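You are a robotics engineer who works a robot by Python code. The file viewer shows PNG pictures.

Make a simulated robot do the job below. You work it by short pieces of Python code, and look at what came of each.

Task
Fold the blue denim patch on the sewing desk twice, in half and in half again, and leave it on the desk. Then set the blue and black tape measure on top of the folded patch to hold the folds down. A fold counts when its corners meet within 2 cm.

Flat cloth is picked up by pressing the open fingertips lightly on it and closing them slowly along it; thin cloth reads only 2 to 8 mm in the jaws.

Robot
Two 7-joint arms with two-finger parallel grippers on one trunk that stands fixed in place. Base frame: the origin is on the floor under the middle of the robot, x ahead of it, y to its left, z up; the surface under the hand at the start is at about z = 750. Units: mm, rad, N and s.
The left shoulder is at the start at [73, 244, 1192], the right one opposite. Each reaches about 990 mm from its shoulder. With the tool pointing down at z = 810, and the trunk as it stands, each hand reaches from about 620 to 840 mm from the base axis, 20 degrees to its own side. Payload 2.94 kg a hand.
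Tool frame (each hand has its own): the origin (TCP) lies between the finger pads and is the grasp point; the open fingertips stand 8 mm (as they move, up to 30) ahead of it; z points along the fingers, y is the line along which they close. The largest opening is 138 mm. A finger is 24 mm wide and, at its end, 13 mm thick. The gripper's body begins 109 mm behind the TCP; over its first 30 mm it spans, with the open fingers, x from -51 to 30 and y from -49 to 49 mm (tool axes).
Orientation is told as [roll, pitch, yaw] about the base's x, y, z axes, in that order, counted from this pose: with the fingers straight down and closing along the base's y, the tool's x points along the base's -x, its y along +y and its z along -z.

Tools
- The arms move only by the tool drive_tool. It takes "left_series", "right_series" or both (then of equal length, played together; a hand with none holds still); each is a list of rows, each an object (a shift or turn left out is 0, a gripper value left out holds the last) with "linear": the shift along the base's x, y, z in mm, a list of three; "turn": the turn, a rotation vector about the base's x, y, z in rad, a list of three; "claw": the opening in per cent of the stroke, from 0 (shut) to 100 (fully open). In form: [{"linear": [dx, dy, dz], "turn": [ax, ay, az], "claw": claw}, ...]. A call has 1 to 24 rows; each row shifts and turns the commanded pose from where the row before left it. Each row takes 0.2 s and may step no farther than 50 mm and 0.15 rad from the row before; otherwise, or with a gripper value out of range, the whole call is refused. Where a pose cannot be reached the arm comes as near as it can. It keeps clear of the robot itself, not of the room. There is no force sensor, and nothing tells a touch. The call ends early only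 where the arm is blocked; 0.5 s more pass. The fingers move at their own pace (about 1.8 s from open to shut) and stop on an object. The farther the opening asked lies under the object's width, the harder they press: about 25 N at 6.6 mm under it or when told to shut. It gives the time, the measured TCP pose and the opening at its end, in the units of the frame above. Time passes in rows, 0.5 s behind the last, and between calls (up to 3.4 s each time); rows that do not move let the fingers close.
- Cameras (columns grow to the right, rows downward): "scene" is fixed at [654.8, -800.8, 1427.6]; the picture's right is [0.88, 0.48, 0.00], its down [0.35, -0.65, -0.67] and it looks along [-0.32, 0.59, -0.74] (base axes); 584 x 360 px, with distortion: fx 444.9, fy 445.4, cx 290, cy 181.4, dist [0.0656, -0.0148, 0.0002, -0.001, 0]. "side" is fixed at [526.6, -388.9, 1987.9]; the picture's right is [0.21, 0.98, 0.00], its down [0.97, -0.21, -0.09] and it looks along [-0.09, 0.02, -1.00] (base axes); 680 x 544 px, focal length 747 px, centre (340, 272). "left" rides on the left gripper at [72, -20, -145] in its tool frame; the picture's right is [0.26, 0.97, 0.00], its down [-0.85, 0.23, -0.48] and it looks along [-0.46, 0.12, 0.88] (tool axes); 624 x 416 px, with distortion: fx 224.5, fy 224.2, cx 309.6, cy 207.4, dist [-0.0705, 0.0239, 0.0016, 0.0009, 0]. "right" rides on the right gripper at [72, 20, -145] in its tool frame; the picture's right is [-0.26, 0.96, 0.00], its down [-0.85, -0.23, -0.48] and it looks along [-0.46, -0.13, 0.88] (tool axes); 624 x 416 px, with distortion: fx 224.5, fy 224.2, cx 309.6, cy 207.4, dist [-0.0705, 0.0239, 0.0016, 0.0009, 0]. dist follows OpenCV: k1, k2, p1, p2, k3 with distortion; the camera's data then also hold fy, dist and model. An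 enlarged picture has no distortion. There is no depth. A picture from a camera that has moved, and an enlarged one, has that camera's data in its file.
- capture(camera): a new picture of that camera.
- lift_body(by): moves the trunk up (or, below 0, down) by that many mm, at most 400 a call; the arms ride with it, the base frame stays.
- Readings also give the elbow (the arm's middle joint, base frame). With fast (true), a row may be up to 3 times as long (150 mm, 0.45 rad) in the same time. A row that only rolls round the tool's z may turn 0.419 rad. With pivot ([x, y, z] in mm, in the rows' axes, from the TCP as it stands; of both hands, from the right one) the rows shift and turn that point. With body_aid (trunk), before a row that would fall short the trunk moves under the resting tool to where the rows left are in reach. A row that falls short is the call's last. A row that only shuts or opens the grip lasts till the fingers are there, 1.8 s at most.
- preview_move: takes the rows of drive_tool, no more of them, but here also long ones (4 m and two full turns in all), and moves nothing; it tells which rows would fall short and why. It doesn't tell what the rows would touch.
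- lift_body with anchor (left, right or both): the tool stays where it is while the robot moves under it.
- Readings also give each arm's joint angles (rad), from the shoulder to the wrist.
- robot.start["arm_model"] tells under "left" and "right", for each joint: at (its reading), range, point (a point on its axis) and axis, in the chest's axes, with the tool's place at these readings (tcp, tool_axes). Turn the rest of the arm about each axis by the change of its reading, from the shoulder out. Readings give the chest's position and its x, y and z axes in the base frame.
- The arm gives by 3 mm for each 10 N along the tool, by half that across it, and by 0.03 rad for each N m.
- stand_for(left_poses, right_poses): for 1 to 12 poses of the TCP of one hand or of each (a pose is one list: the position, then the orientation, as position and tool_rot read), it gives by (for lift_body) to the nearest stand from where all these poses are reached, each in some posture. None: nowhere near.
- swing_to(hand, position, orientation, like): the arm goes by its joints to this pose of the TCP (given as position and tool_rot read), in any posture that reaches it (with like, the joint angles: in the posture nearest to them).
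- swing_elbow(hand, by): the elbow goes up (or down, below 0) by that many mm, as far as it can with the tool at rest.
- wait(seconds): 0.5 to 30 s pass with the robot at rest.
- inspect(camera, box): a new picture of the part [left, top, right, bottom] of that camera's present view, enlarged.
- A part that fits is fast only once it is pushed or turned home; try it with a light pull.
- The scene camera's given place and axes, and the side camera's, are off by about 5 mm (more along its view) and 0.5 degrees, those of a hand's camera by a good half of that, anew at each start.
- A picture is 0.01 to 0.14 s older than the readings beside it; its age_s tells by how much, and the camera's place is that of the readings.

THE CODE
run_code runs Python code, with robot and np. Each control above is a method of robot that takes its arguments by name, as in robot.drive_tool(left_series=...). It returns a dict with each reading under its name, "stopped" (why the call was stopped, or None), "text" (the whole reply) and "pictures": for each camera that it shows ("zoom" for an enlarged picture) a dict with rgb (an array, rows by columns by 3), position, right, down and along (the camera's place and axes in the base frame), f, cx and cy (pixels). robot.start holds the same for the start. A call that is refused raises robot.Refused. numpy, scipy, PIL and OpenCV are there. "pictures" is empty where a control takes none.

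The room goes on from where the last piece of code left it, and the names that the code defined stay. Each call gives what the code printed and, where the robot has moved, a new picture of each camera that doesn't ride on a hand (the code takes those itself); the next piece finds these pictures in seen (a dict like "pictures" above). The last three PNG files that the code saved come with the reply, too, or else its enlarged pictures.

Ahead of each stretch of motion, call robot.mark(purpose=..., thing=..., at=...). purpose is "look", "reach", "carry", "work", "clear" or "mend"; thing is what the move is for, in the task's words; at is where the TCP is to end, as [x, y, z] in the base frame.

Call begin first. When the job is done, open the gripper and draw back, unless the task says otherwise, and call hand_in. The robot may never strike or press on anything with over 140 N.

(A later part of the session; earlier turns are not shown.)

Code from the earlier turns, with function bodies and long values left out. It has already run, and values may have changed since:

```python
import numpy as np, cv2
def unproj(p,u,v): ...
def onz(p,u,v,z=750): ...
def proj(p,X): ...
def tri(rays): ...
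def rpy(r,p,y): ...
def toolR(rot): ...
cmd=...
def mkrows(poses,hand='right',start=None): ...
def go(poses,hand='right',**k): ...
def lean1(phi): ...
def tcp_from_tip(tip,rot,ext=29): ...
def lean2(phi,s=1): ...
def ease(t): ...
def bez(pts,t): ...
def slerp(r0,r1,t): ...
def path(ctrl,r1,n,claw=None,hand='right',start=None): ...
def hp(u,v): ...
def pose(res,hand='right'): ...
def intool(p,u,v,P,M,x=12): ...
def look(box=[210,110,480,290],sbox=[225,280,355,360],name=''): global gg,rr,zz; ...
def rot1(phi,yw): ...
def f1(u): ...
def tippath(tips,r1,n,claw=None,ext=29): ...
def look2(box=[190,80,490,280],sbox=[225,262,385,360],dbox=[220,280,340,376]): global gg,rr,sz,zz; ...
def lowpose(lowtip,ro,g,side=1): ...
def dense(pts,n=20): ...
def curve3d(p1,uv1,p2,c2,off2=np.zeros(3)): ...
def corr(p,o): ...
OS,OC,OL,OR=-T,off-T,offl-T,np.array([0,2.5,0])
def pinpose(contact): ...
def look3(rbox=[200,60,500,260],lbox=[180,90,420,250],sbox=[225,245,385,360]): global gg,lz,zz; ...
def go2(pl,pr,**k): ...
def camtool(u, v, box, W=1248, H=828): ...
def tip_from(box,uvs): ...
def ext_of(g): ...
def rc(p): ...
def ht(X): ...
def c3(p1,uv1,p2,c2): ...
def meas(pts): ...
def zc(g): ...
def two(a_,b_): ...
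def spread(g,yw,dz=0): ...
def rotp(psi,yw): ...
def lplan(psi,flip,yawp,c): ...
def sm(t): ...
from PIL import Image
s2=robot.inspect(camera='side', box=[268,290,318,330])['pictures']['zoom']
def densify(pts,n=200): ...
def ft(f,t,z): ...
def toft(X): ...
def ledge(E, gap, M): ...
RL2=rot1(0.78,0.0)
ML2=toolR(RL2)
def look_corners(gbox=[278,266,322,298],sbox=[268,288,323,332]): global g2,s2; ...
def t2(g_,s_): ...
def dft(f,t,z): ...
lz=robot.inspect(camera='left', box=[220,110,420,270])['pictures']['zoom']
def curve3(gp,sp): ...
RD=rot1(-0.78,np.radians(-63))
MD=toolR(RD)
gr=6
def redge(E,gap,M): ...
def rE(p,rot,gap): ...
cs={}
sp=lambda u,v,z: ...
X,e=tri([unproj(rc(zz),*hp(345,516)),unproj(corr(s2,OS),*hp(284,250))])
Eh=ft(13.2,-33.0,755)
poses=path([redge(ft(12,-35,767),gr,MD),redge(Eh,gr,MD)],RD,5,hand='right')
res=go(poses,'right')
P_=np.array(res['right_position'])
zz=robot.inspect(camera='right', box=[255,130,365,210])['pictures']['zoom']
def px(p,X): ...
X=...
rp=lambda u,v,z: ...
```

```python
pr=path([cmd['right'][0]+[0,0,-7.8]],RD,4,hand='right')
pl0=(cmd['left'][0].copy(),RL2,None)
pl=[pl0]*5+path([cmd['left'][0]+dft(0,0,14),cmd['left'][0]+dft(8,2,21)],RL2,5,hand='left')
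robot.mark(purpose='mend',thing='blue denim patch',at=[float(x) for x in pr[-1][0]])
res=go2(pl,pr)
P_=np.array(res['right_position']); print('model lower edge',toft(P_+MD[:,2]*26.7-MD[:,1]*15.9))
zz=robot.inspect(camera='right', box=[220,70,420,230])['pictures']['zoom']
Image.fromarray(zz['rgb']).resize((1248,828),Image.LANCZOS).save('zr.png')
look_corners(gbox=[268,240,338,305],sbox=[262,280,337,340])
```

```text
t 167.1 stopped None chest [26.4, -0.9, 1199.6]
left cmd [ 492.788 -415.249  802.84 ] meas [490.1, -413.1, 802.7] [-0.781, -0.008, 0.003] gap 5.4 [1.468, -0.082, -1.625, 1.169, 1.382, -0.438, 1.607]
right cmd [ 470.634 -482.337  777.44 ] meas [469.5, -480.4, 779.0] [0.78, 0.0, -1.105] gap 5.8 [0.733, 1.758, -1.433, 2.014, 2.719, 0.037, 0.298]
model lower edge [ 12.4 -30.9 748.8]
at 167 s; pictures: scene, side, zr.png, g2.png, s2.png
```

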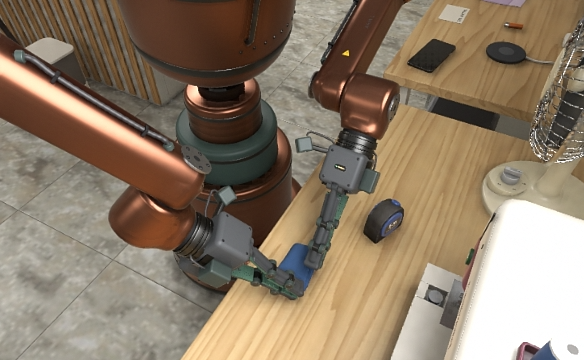

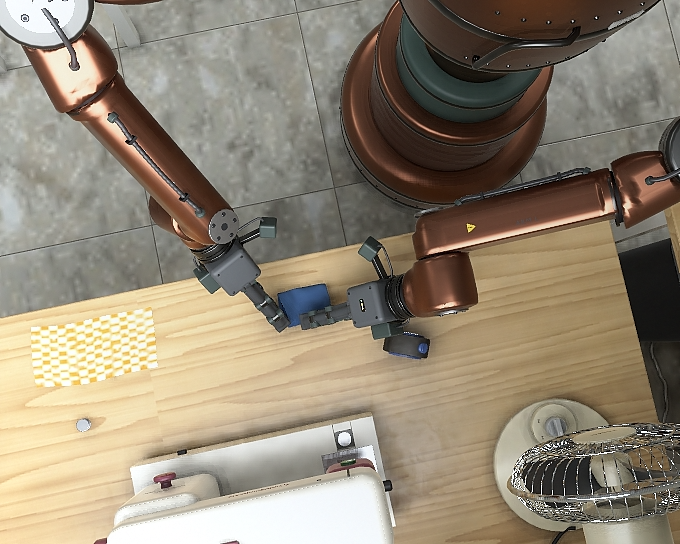

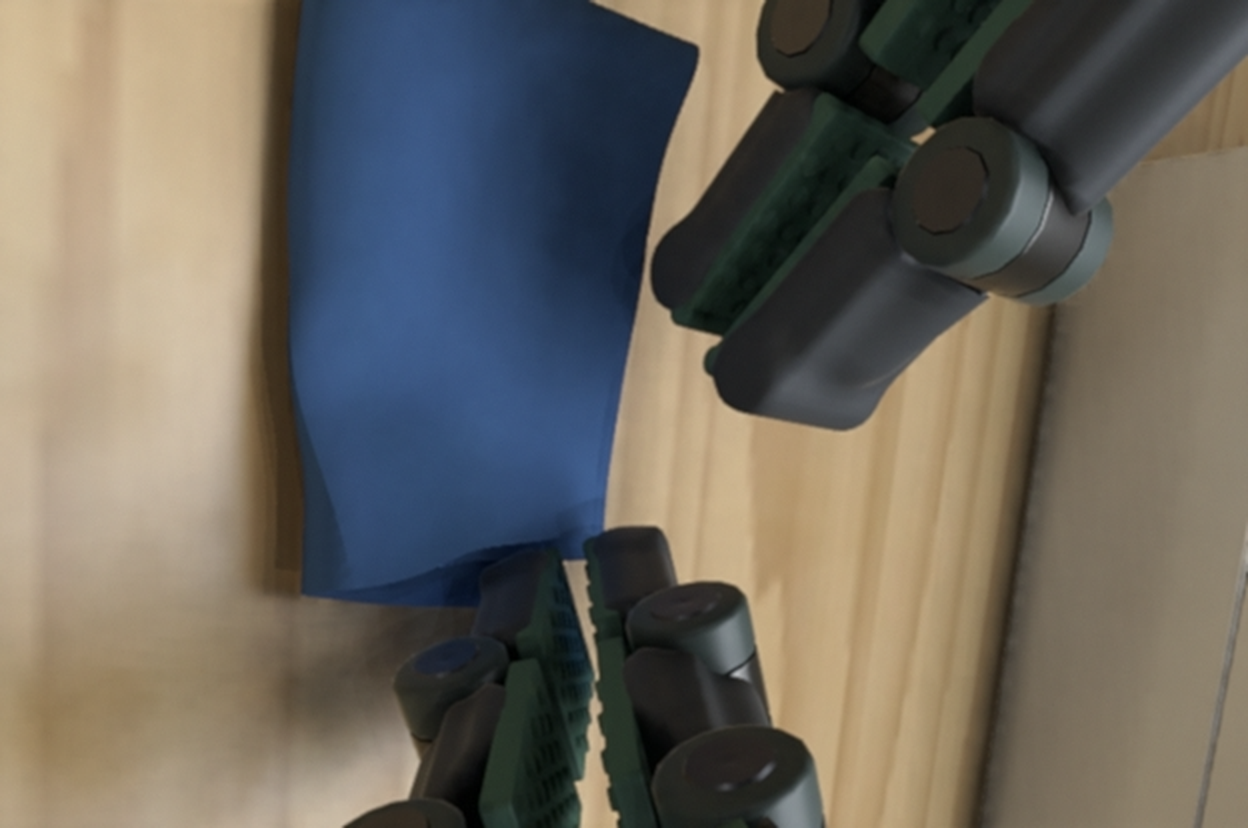

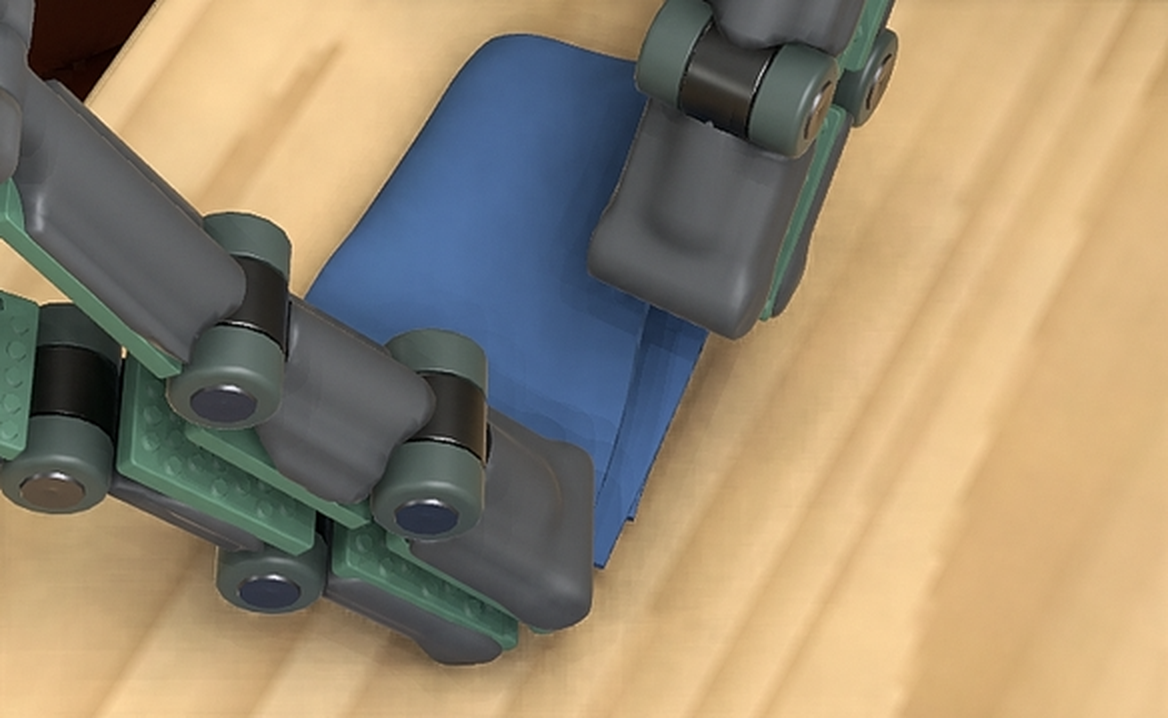

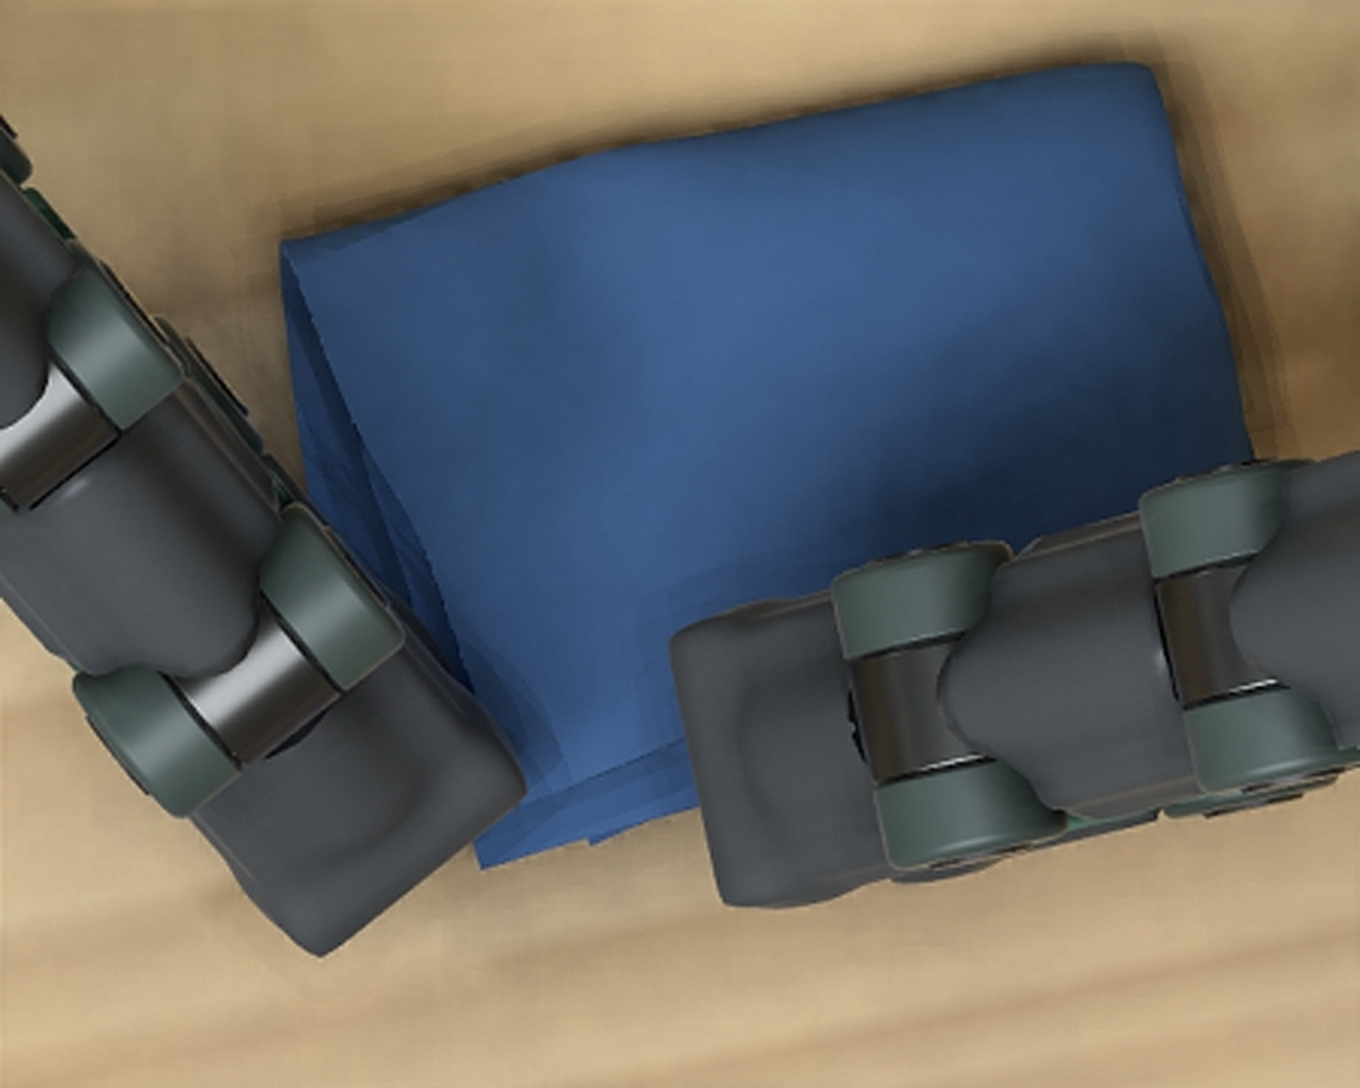

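```python
gl=55
Ecur=cmd['left'][0]+ML2[:,2]*ext_of(gl)+ML2[:,1]*(gl/2+13); print('E if open now',toft(Ecur))
poses=path([ledge(ft(40,40,785),gl,ML2),ledge(ft(60,5,790),gl,ML2),ledge(ft(52.5,-2,748.5),gl,ML2)],RL2,11,hand='left')
poses=[(p[0],p[1],(gl/1.382 if i>=3 else None)) for i,p in enumerate(poses)]
for p in poses: print(toft(p[0]+ML2[:,2]*ext_of(gl)+ML2[:,1]*(gl/2+13)),toft(p[0]+ML2[:,2]*ext_of(6)+ML2[:,1]*16),toft(p[0]+ML2[:,2]*ext_of(6)-ML2[:,1]*16))
push=[ft(51,-2.3,747.4),ft(48.5,-2.8,747.4),ft(45.5,-3.4,747.4),ft(42.5,-4,747.4),ft(40,-4.5,747.4),ft(38,-4.9,747.4),ft(37,-5.1,747.4)]
poses+=[(ledge(E,gl,ML2),RL2,None) for E in push]
pv=robot.preview_move(left_series=mkrows(poses,'left')); print(pv['text'])
```

```text
E if open now [ 37.4  36.1 753.2]
[ 37.5  36.3 755.1] [ 35.7  21.2 774.5] [ 32.9  -1.4 797. ]
[ 38.3  36.4 760.2] [ 36.4  21.2 779.7] [ 33.7  -1.4 802.2]
[ 40.   35.  767.2] [ 38.2  19.9 786.6] [ 35.4  -2.7 809.1]
[ 43.   31.2 773.7] [ 41.1  16.1 793.1] [ 38.4  -6.5 815.6]
[ 46.8  24.9 777.8] [ 44.9   9.8 797.2] [ 42.2 -12.8 819.7]
[ 50.5  17.2 777.8] [ 48.7   2.1 797.2] [ 45.9 -20.5 819.7]
[ 53.1   9.6 773.5] [ 51.3  -5.5 792.9] [ 48.5 -28.1 815.4]
[ 54.2   3.8 765.9] [ 52.3 -11.3 785.4] [ 49.5 -33.9 807.9]
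[ 53.8   0.2 757.5] [ 51.9 -15.  776.9] [ 49.2 -37.5 799.4]
[ 52.9  -1.5 751. ] [ 51.1 -16.7 770.4] [ 48.3 -39.3 792.9]
[ 52.5  -2.  748.5] [ 50.6 -17.1 767.9] [ 47.9 -39.7 790.4]
every row is in reach
at 167 s; pictures: scene, side
```

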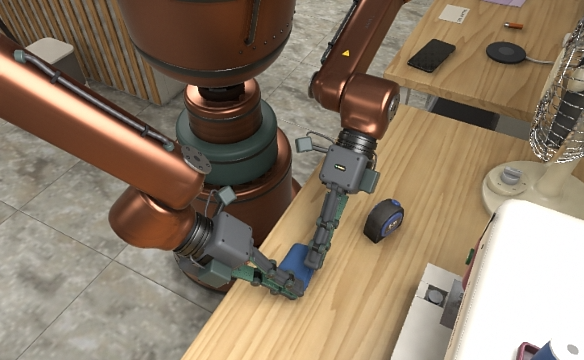

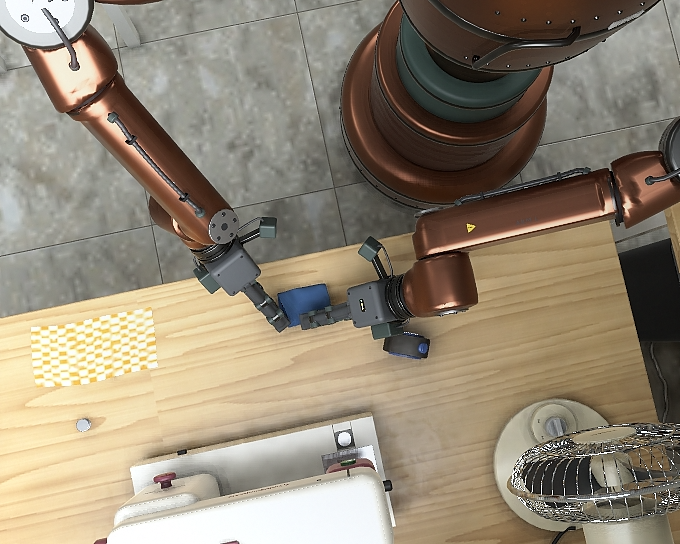

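```python
poses=[(p[0],p[1],(gl/1.382 if i>=4 else None)) for i,p in enumerate(poses)]
robot.mark(purpose='mend',thing='blue denim patch',at=[float(x) for x in poses[-1][0]])
res=go(poses,'left')
Pl=np.array(res['left_position']); print('left E',toft(Pl+ML2[:,2]*ext_of(gl)+ML2[:,1]*(gl/2+13)))
look3(rbox=[220,70,420,230],lbox=[220,90,420,250],sbox=[268,240,338,305])
```

```text
t 171.1 stopped None cmd [ 497.458 -456.215  797.068] meas [496.5, -453.9, 798.7] [-0.78, -0.008, 0.003] gap 55.3 joints [1.464, -0.25, -1.55, 0.895, 1.564, -0.494, 1.36] chest [26.2, -1.0, 1200.0]
left E [ 36.3  -2.7 749. ]
at 171 s; pictures: scene, side, zr.png, g1.png, lz.png
```

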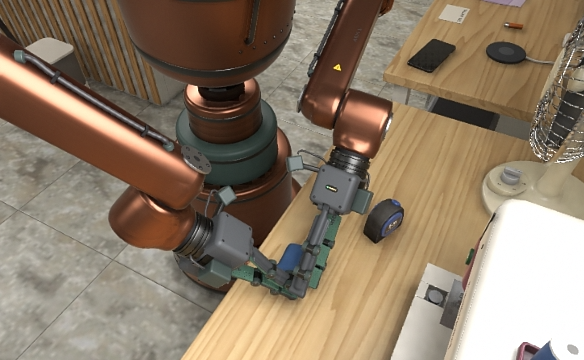

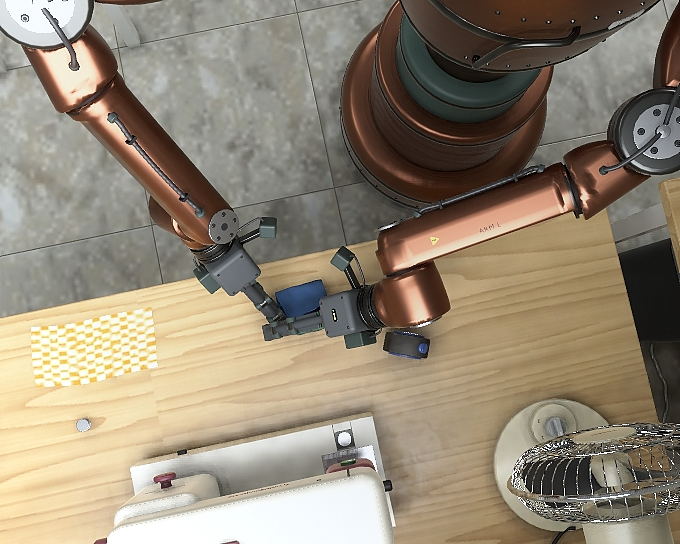

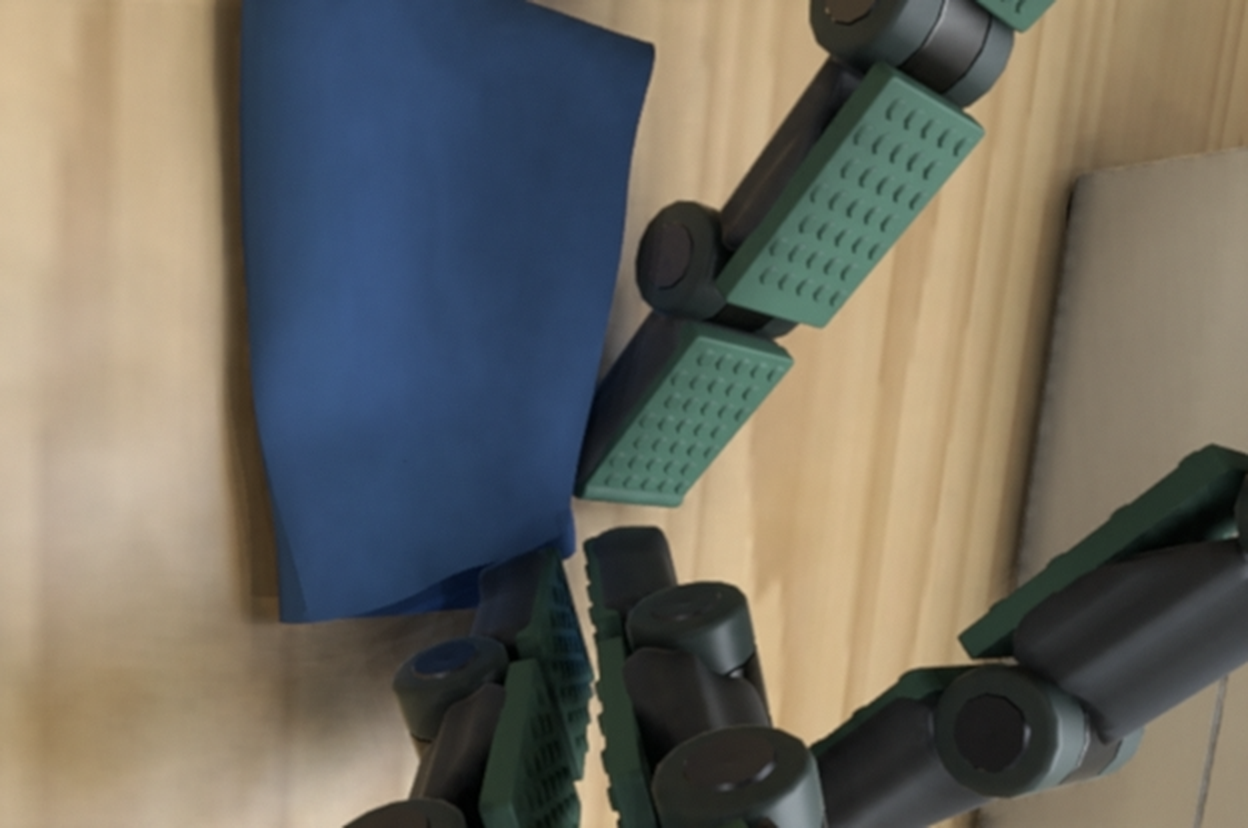

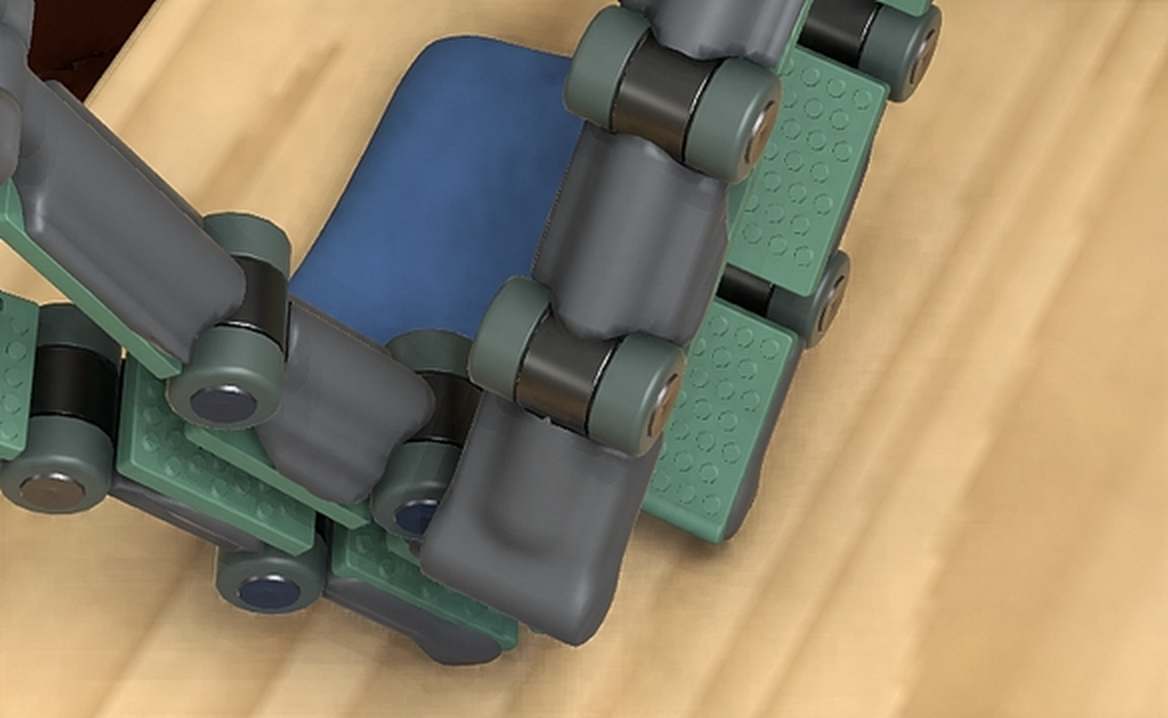

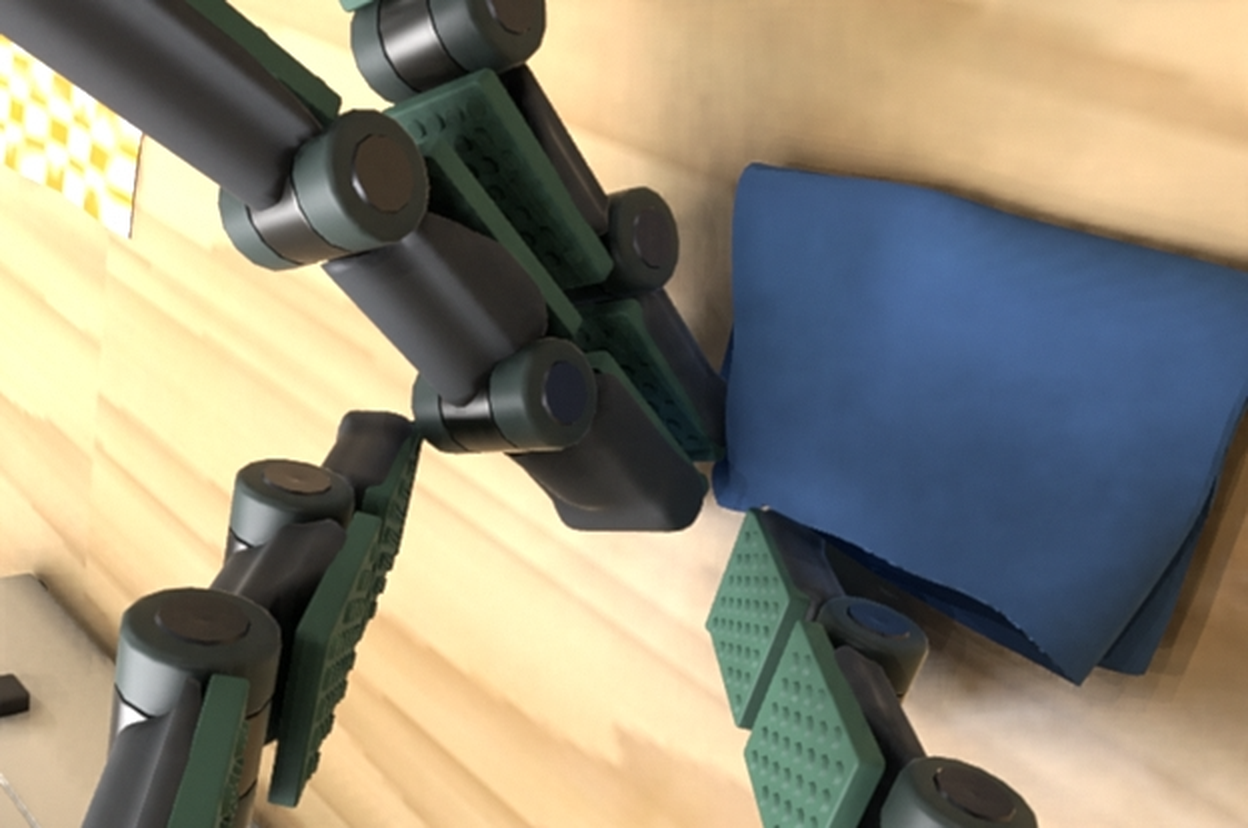

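```python
zz0=zz; lz0=lz
print('fA',toft(tri([unproj(rc(zz),*hp(653,45)),unproj(lz,*hp(1080,683))])[0]))
X,e=tri([unproj(rc(zz),*hp(573,555)),unproj(lz,*hp(718,503))]); print('B',toft(X),e)
X,e=tri([unproj(rc(zz),*hp(295,622)),unproj(lz,*hp(750,165))]); print('crease',toft(X),e)
zz=robot.inspect(camera='right', box=[285,145,345,195])['pictures']['zoom']
im=np.clip((zz['rgb']/255.)**0.6*255,0,255).astype(np.uint8)
Image.fromarray(im).resize((1248,828),Image.LANCZOS).save('zr.png')
lz=robot.inspect(camera='left', box=[325,160,385,205])['pictures']['zoom']
im=np.clip((lz['rgb']/255.)**0.6*255,0,255).astype(np.uint8)
Image.fromarray(im).resize((1248,828),Image.LANCZOS).save('lz.png')
s2=robot.inspect(camera='side', box=[262,272,342,336])['pictures']['zoom']
Image.fromarray(s2['rgb']).resize((1360,1088),Image.LANCZOS).save('s2.png')
```

```text
fA [ 25.3  51.9 774.1]
B [ 31.1 -21.7 749.8] [np.float64(1.2954974556216858), np.float64(1.2954974556218766)]
crease [-25.7 -26.3 755. ] [np.float64(2.5413488365415215), np.float64(2.5413488365416503)]
at 171 s; pictures: zr.png, lz.png, s2.png
```

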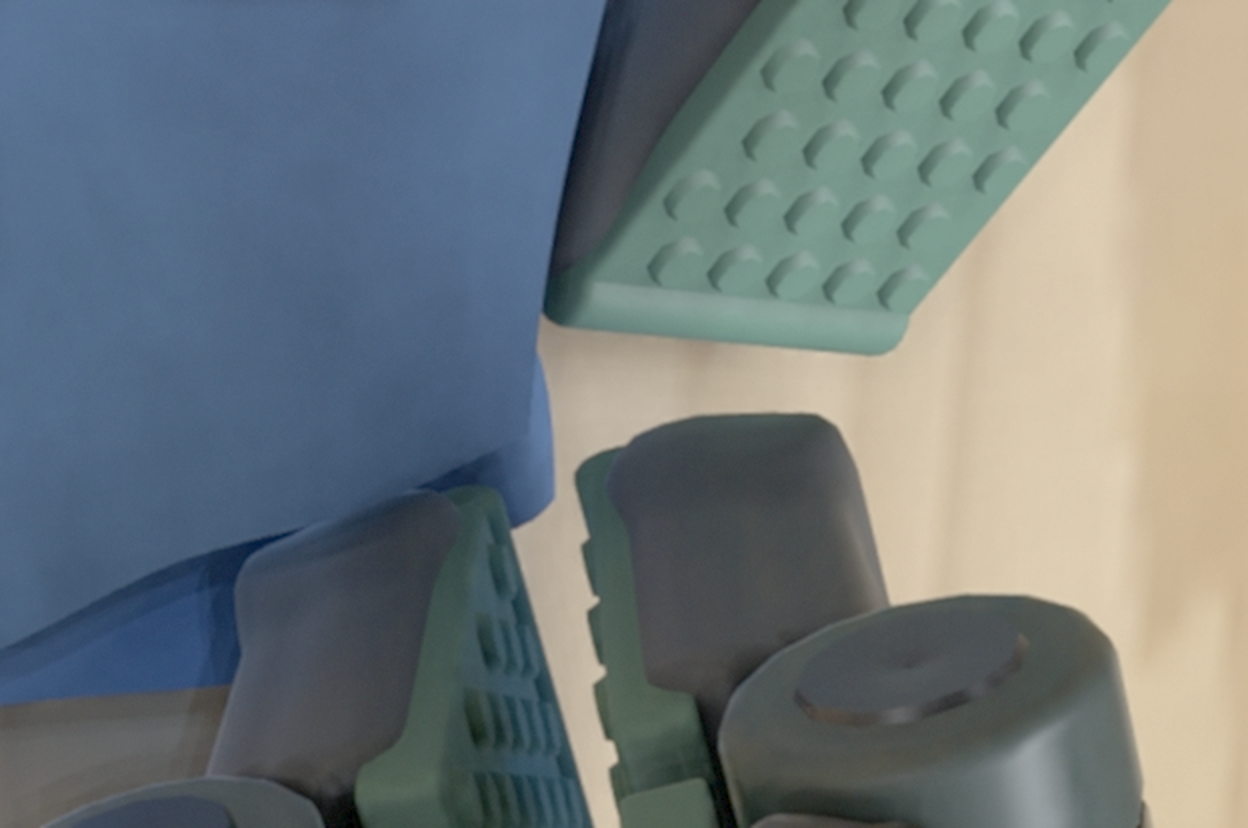

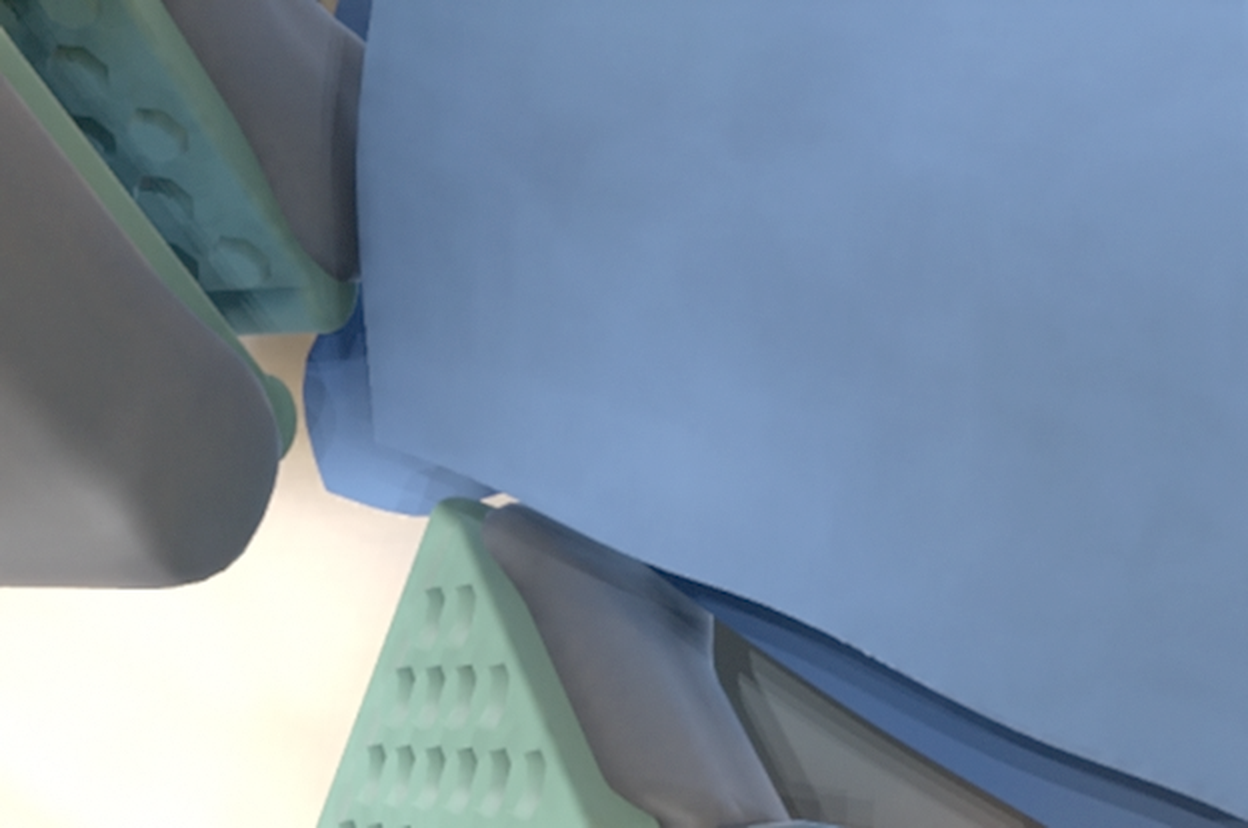

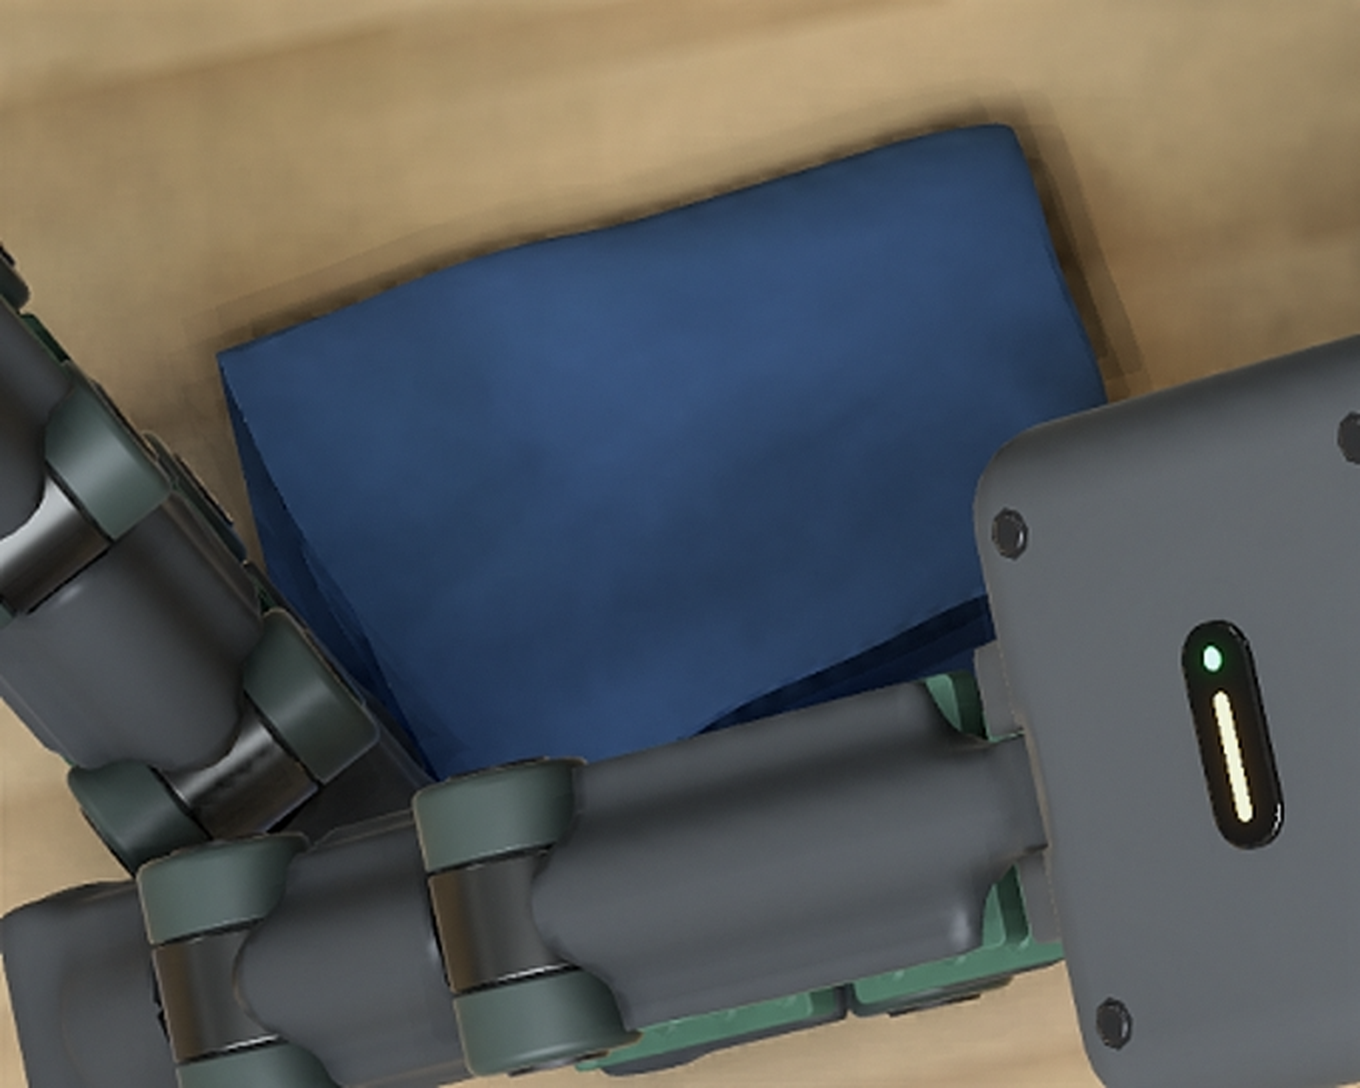

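```python
push=[ft(36.2,-5.6,747.3),ft(34.6,-6.6,747.2),ft(33,-7.6,747.2),ft(32,-8.3,747.2)]
poses=[(ledge(E,gl,ML2),RL2,None) for E in push]
robot.mark(purpose='mend',thing='blue denim patch',at=[float(x) for x in poses[-1][0]])
res=go(poses,'left')
Pl=np.array(res['left_position']); print('left E',toft(Pl+ML2[:,2]*ext_of(gl)+ML2[:,1]*(gl/2+13)))
def gam(p,name,g=0.6):
    im=np.clip((p['rgb']/255.)**g*255,0,255).astype(np.uint8)
    Image.fromarray(im).resize((im.shape[1]*2,im.shape[0]*2),Image.LANCZOS).save(name)
zz=robot.inspect(camera='right', box=[220,70,420,230])['pictures']['zoom']; gam(zz,'zr.png',0.8)
lz=robot.inspect(camera='left', box=[290,110,440,230])['pictures']['zoom']; gam(lz,'lz.png',0.8)
s2=robot.inspect(camera='side', box=[262,272,342,336])['pictures']['zoom']; gam(s2,'s2.png',0.8)
```

```text
t 172.2 stopped None cmd [ 492.885 -460.001  796.868] meas [491.5, -458.6, 797.8] [-0.78, -0.01, 0.003] gap 55.7 joints [1.464, -0.26, -1.553, 0.892, 1.553, -0.492, 1.372] chest [26.3, -1.0, 1200.1]
left E [ 30.8  -6.7 748.1]
at 172 s; pictures: scene, side, zr.png, lz.png, s2.png
```

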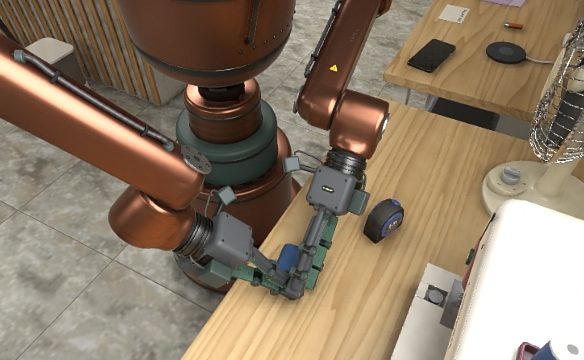

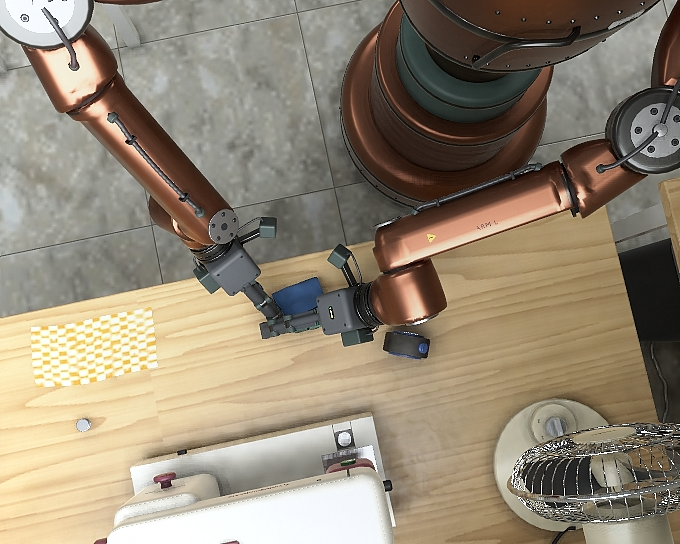

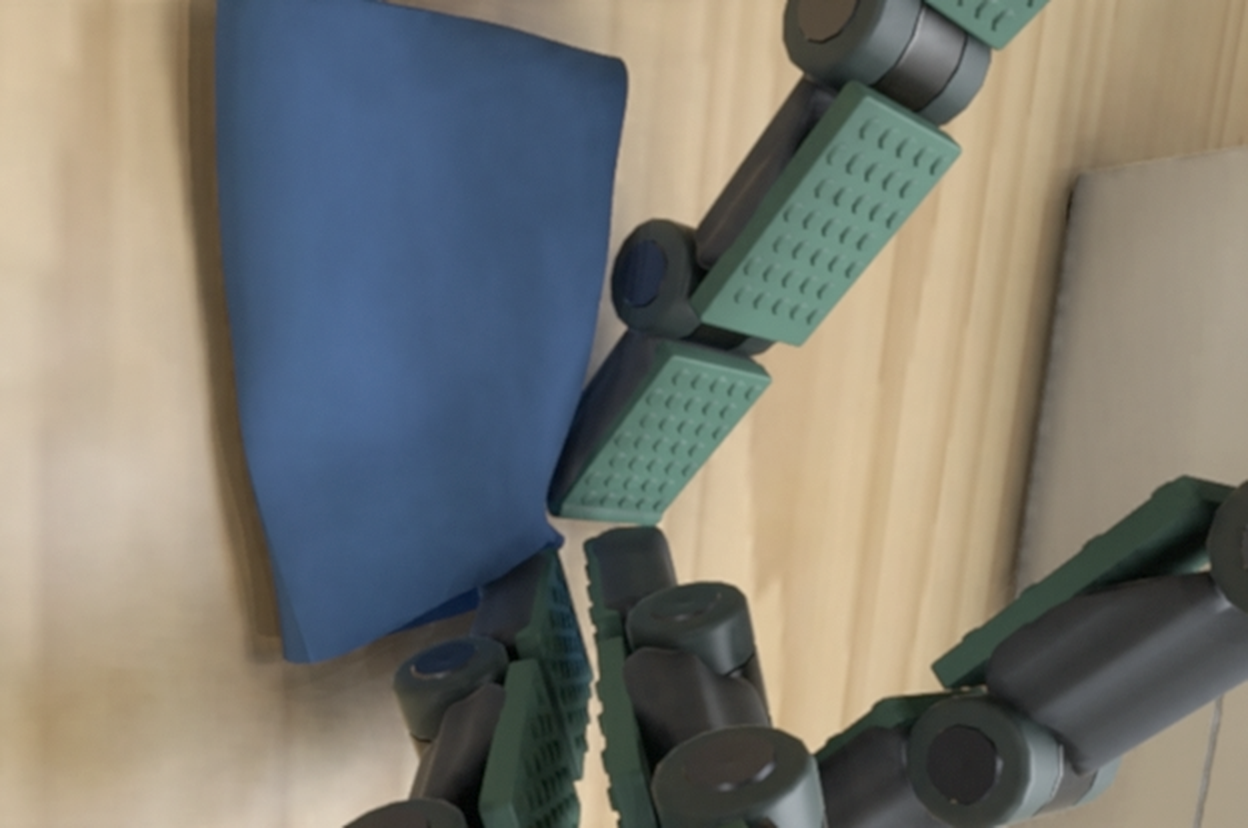

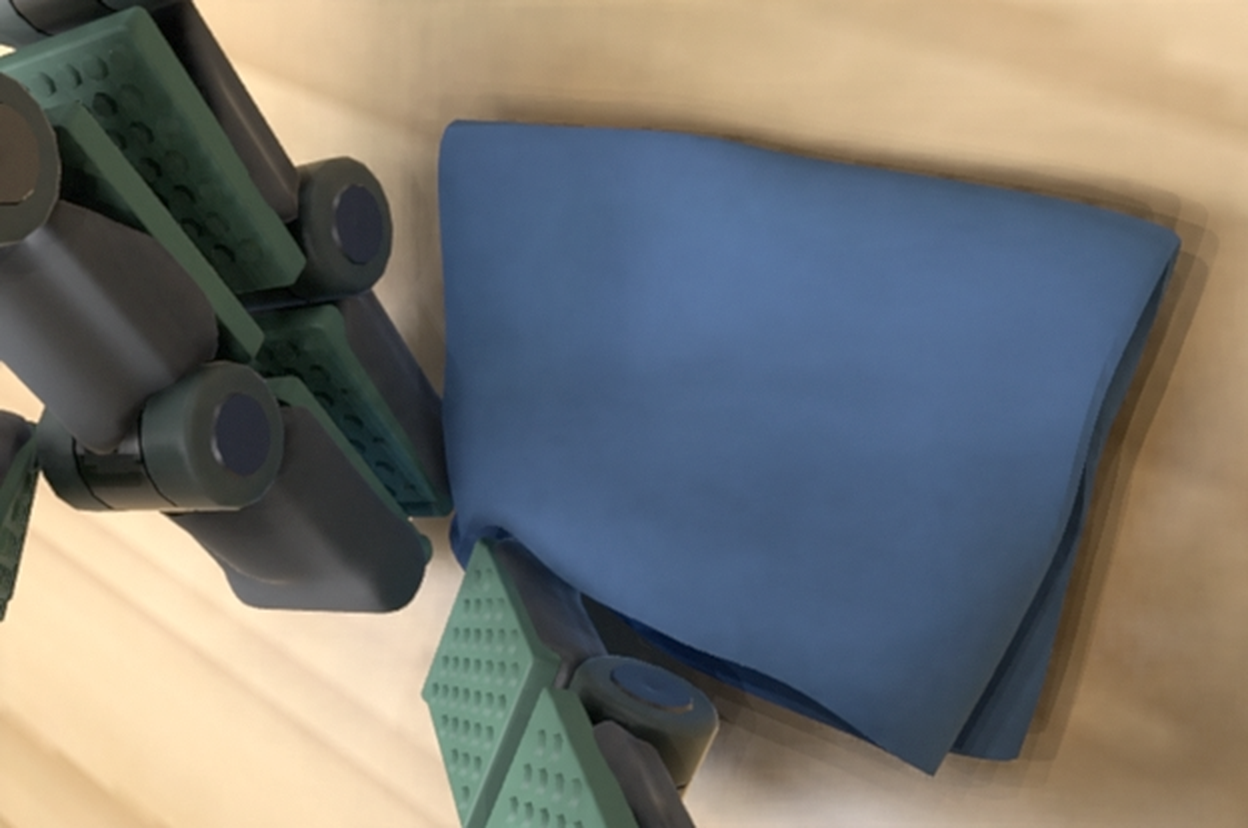

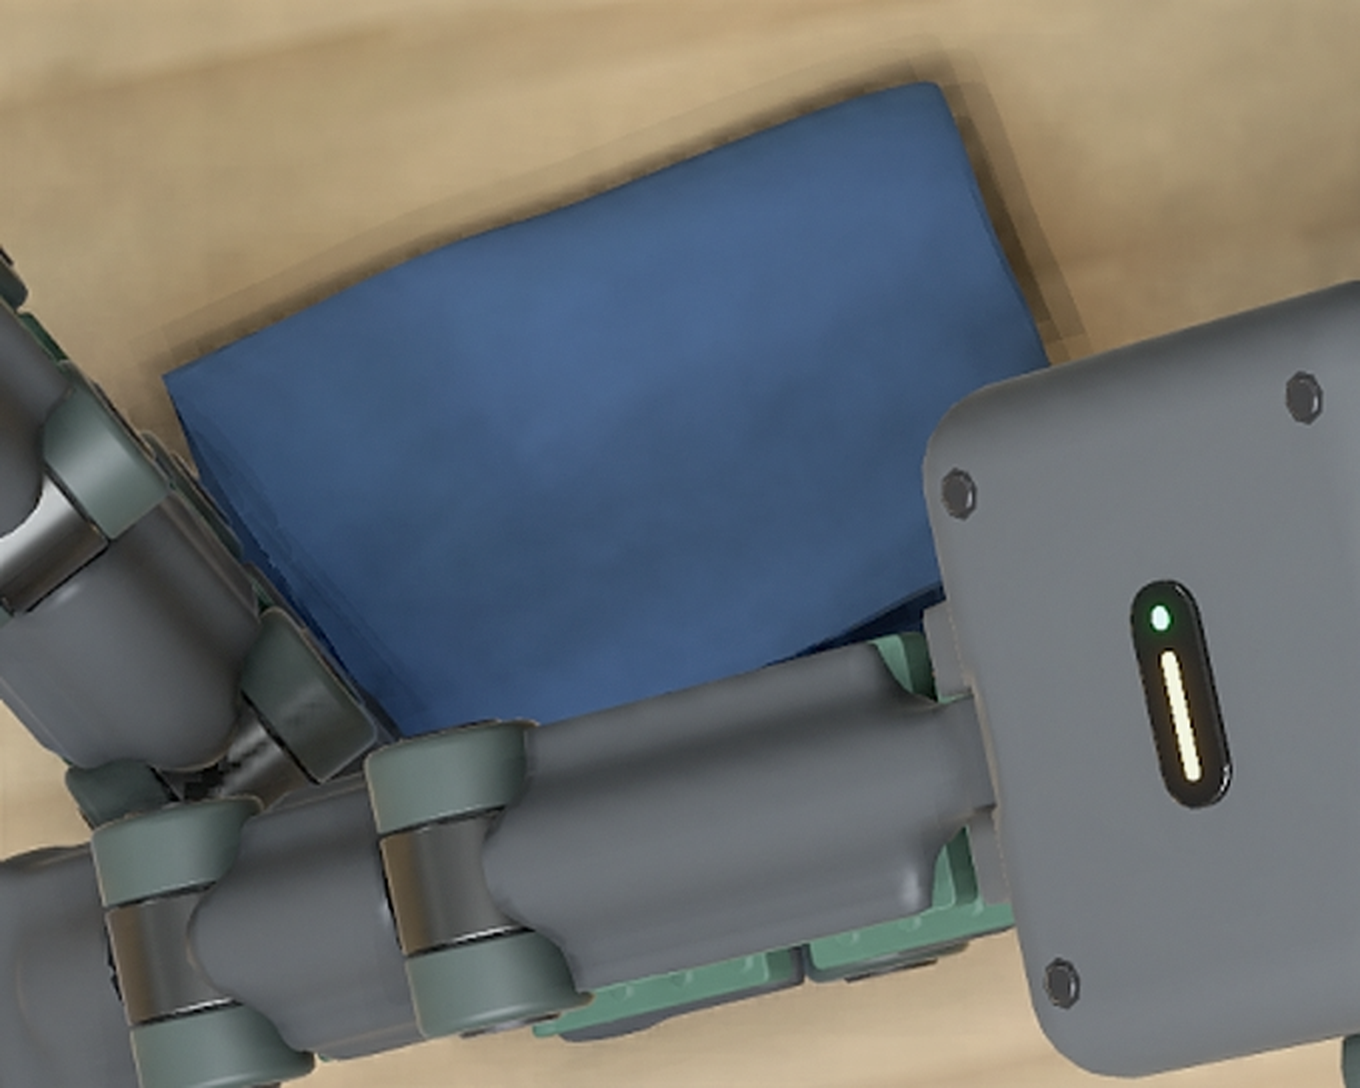

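```python
p0=cmd['right'][0].copy()
seq=[dft(-0.8,-0.2,2.2),dft(-3.5,-1.8,4.8),dft(-9,-4.5,8),dft(-16,-8,11),dft(-21,-10.5,13),dft(-23,-11.5,13.5)]
poses=[(p0+d,RD,None) for d in seq]
robot.mark(purpose='clear',thing='blue denim patch',at=[float(x) for x in poses[-1][0]])
res=go(poses,'right')
zz=robot.inspect(camera='right', box=[270,110,380,190])['pictures']['zoom']; gam(zz,'zr.png',0.7)
lz=robot.inspect(camera='left', box=[290,110,440,230])['pictures']['zoom']; gam(lz,'lz.png',0.8)
g2=robot.inspect(camera='scene', box=[262,250,322,300])['pictures']['zoom']; gam(g2,'g2.png',0.8)
```

```text
t 173.9 stopped None cmd [ 449.207 -496.554  790.94 ] meas [447.7, -494.4, 791.9] [0.778, 0.004, -1.104] gap 5.6 joints [0.305, 1.815, -1.005, 2.059, 2.595, 0.014, 0.408] chest [26.4, -1.1, 1200.0]
at 174 s; pictures: scene, side, zr.png, lz.png, g2.png
```

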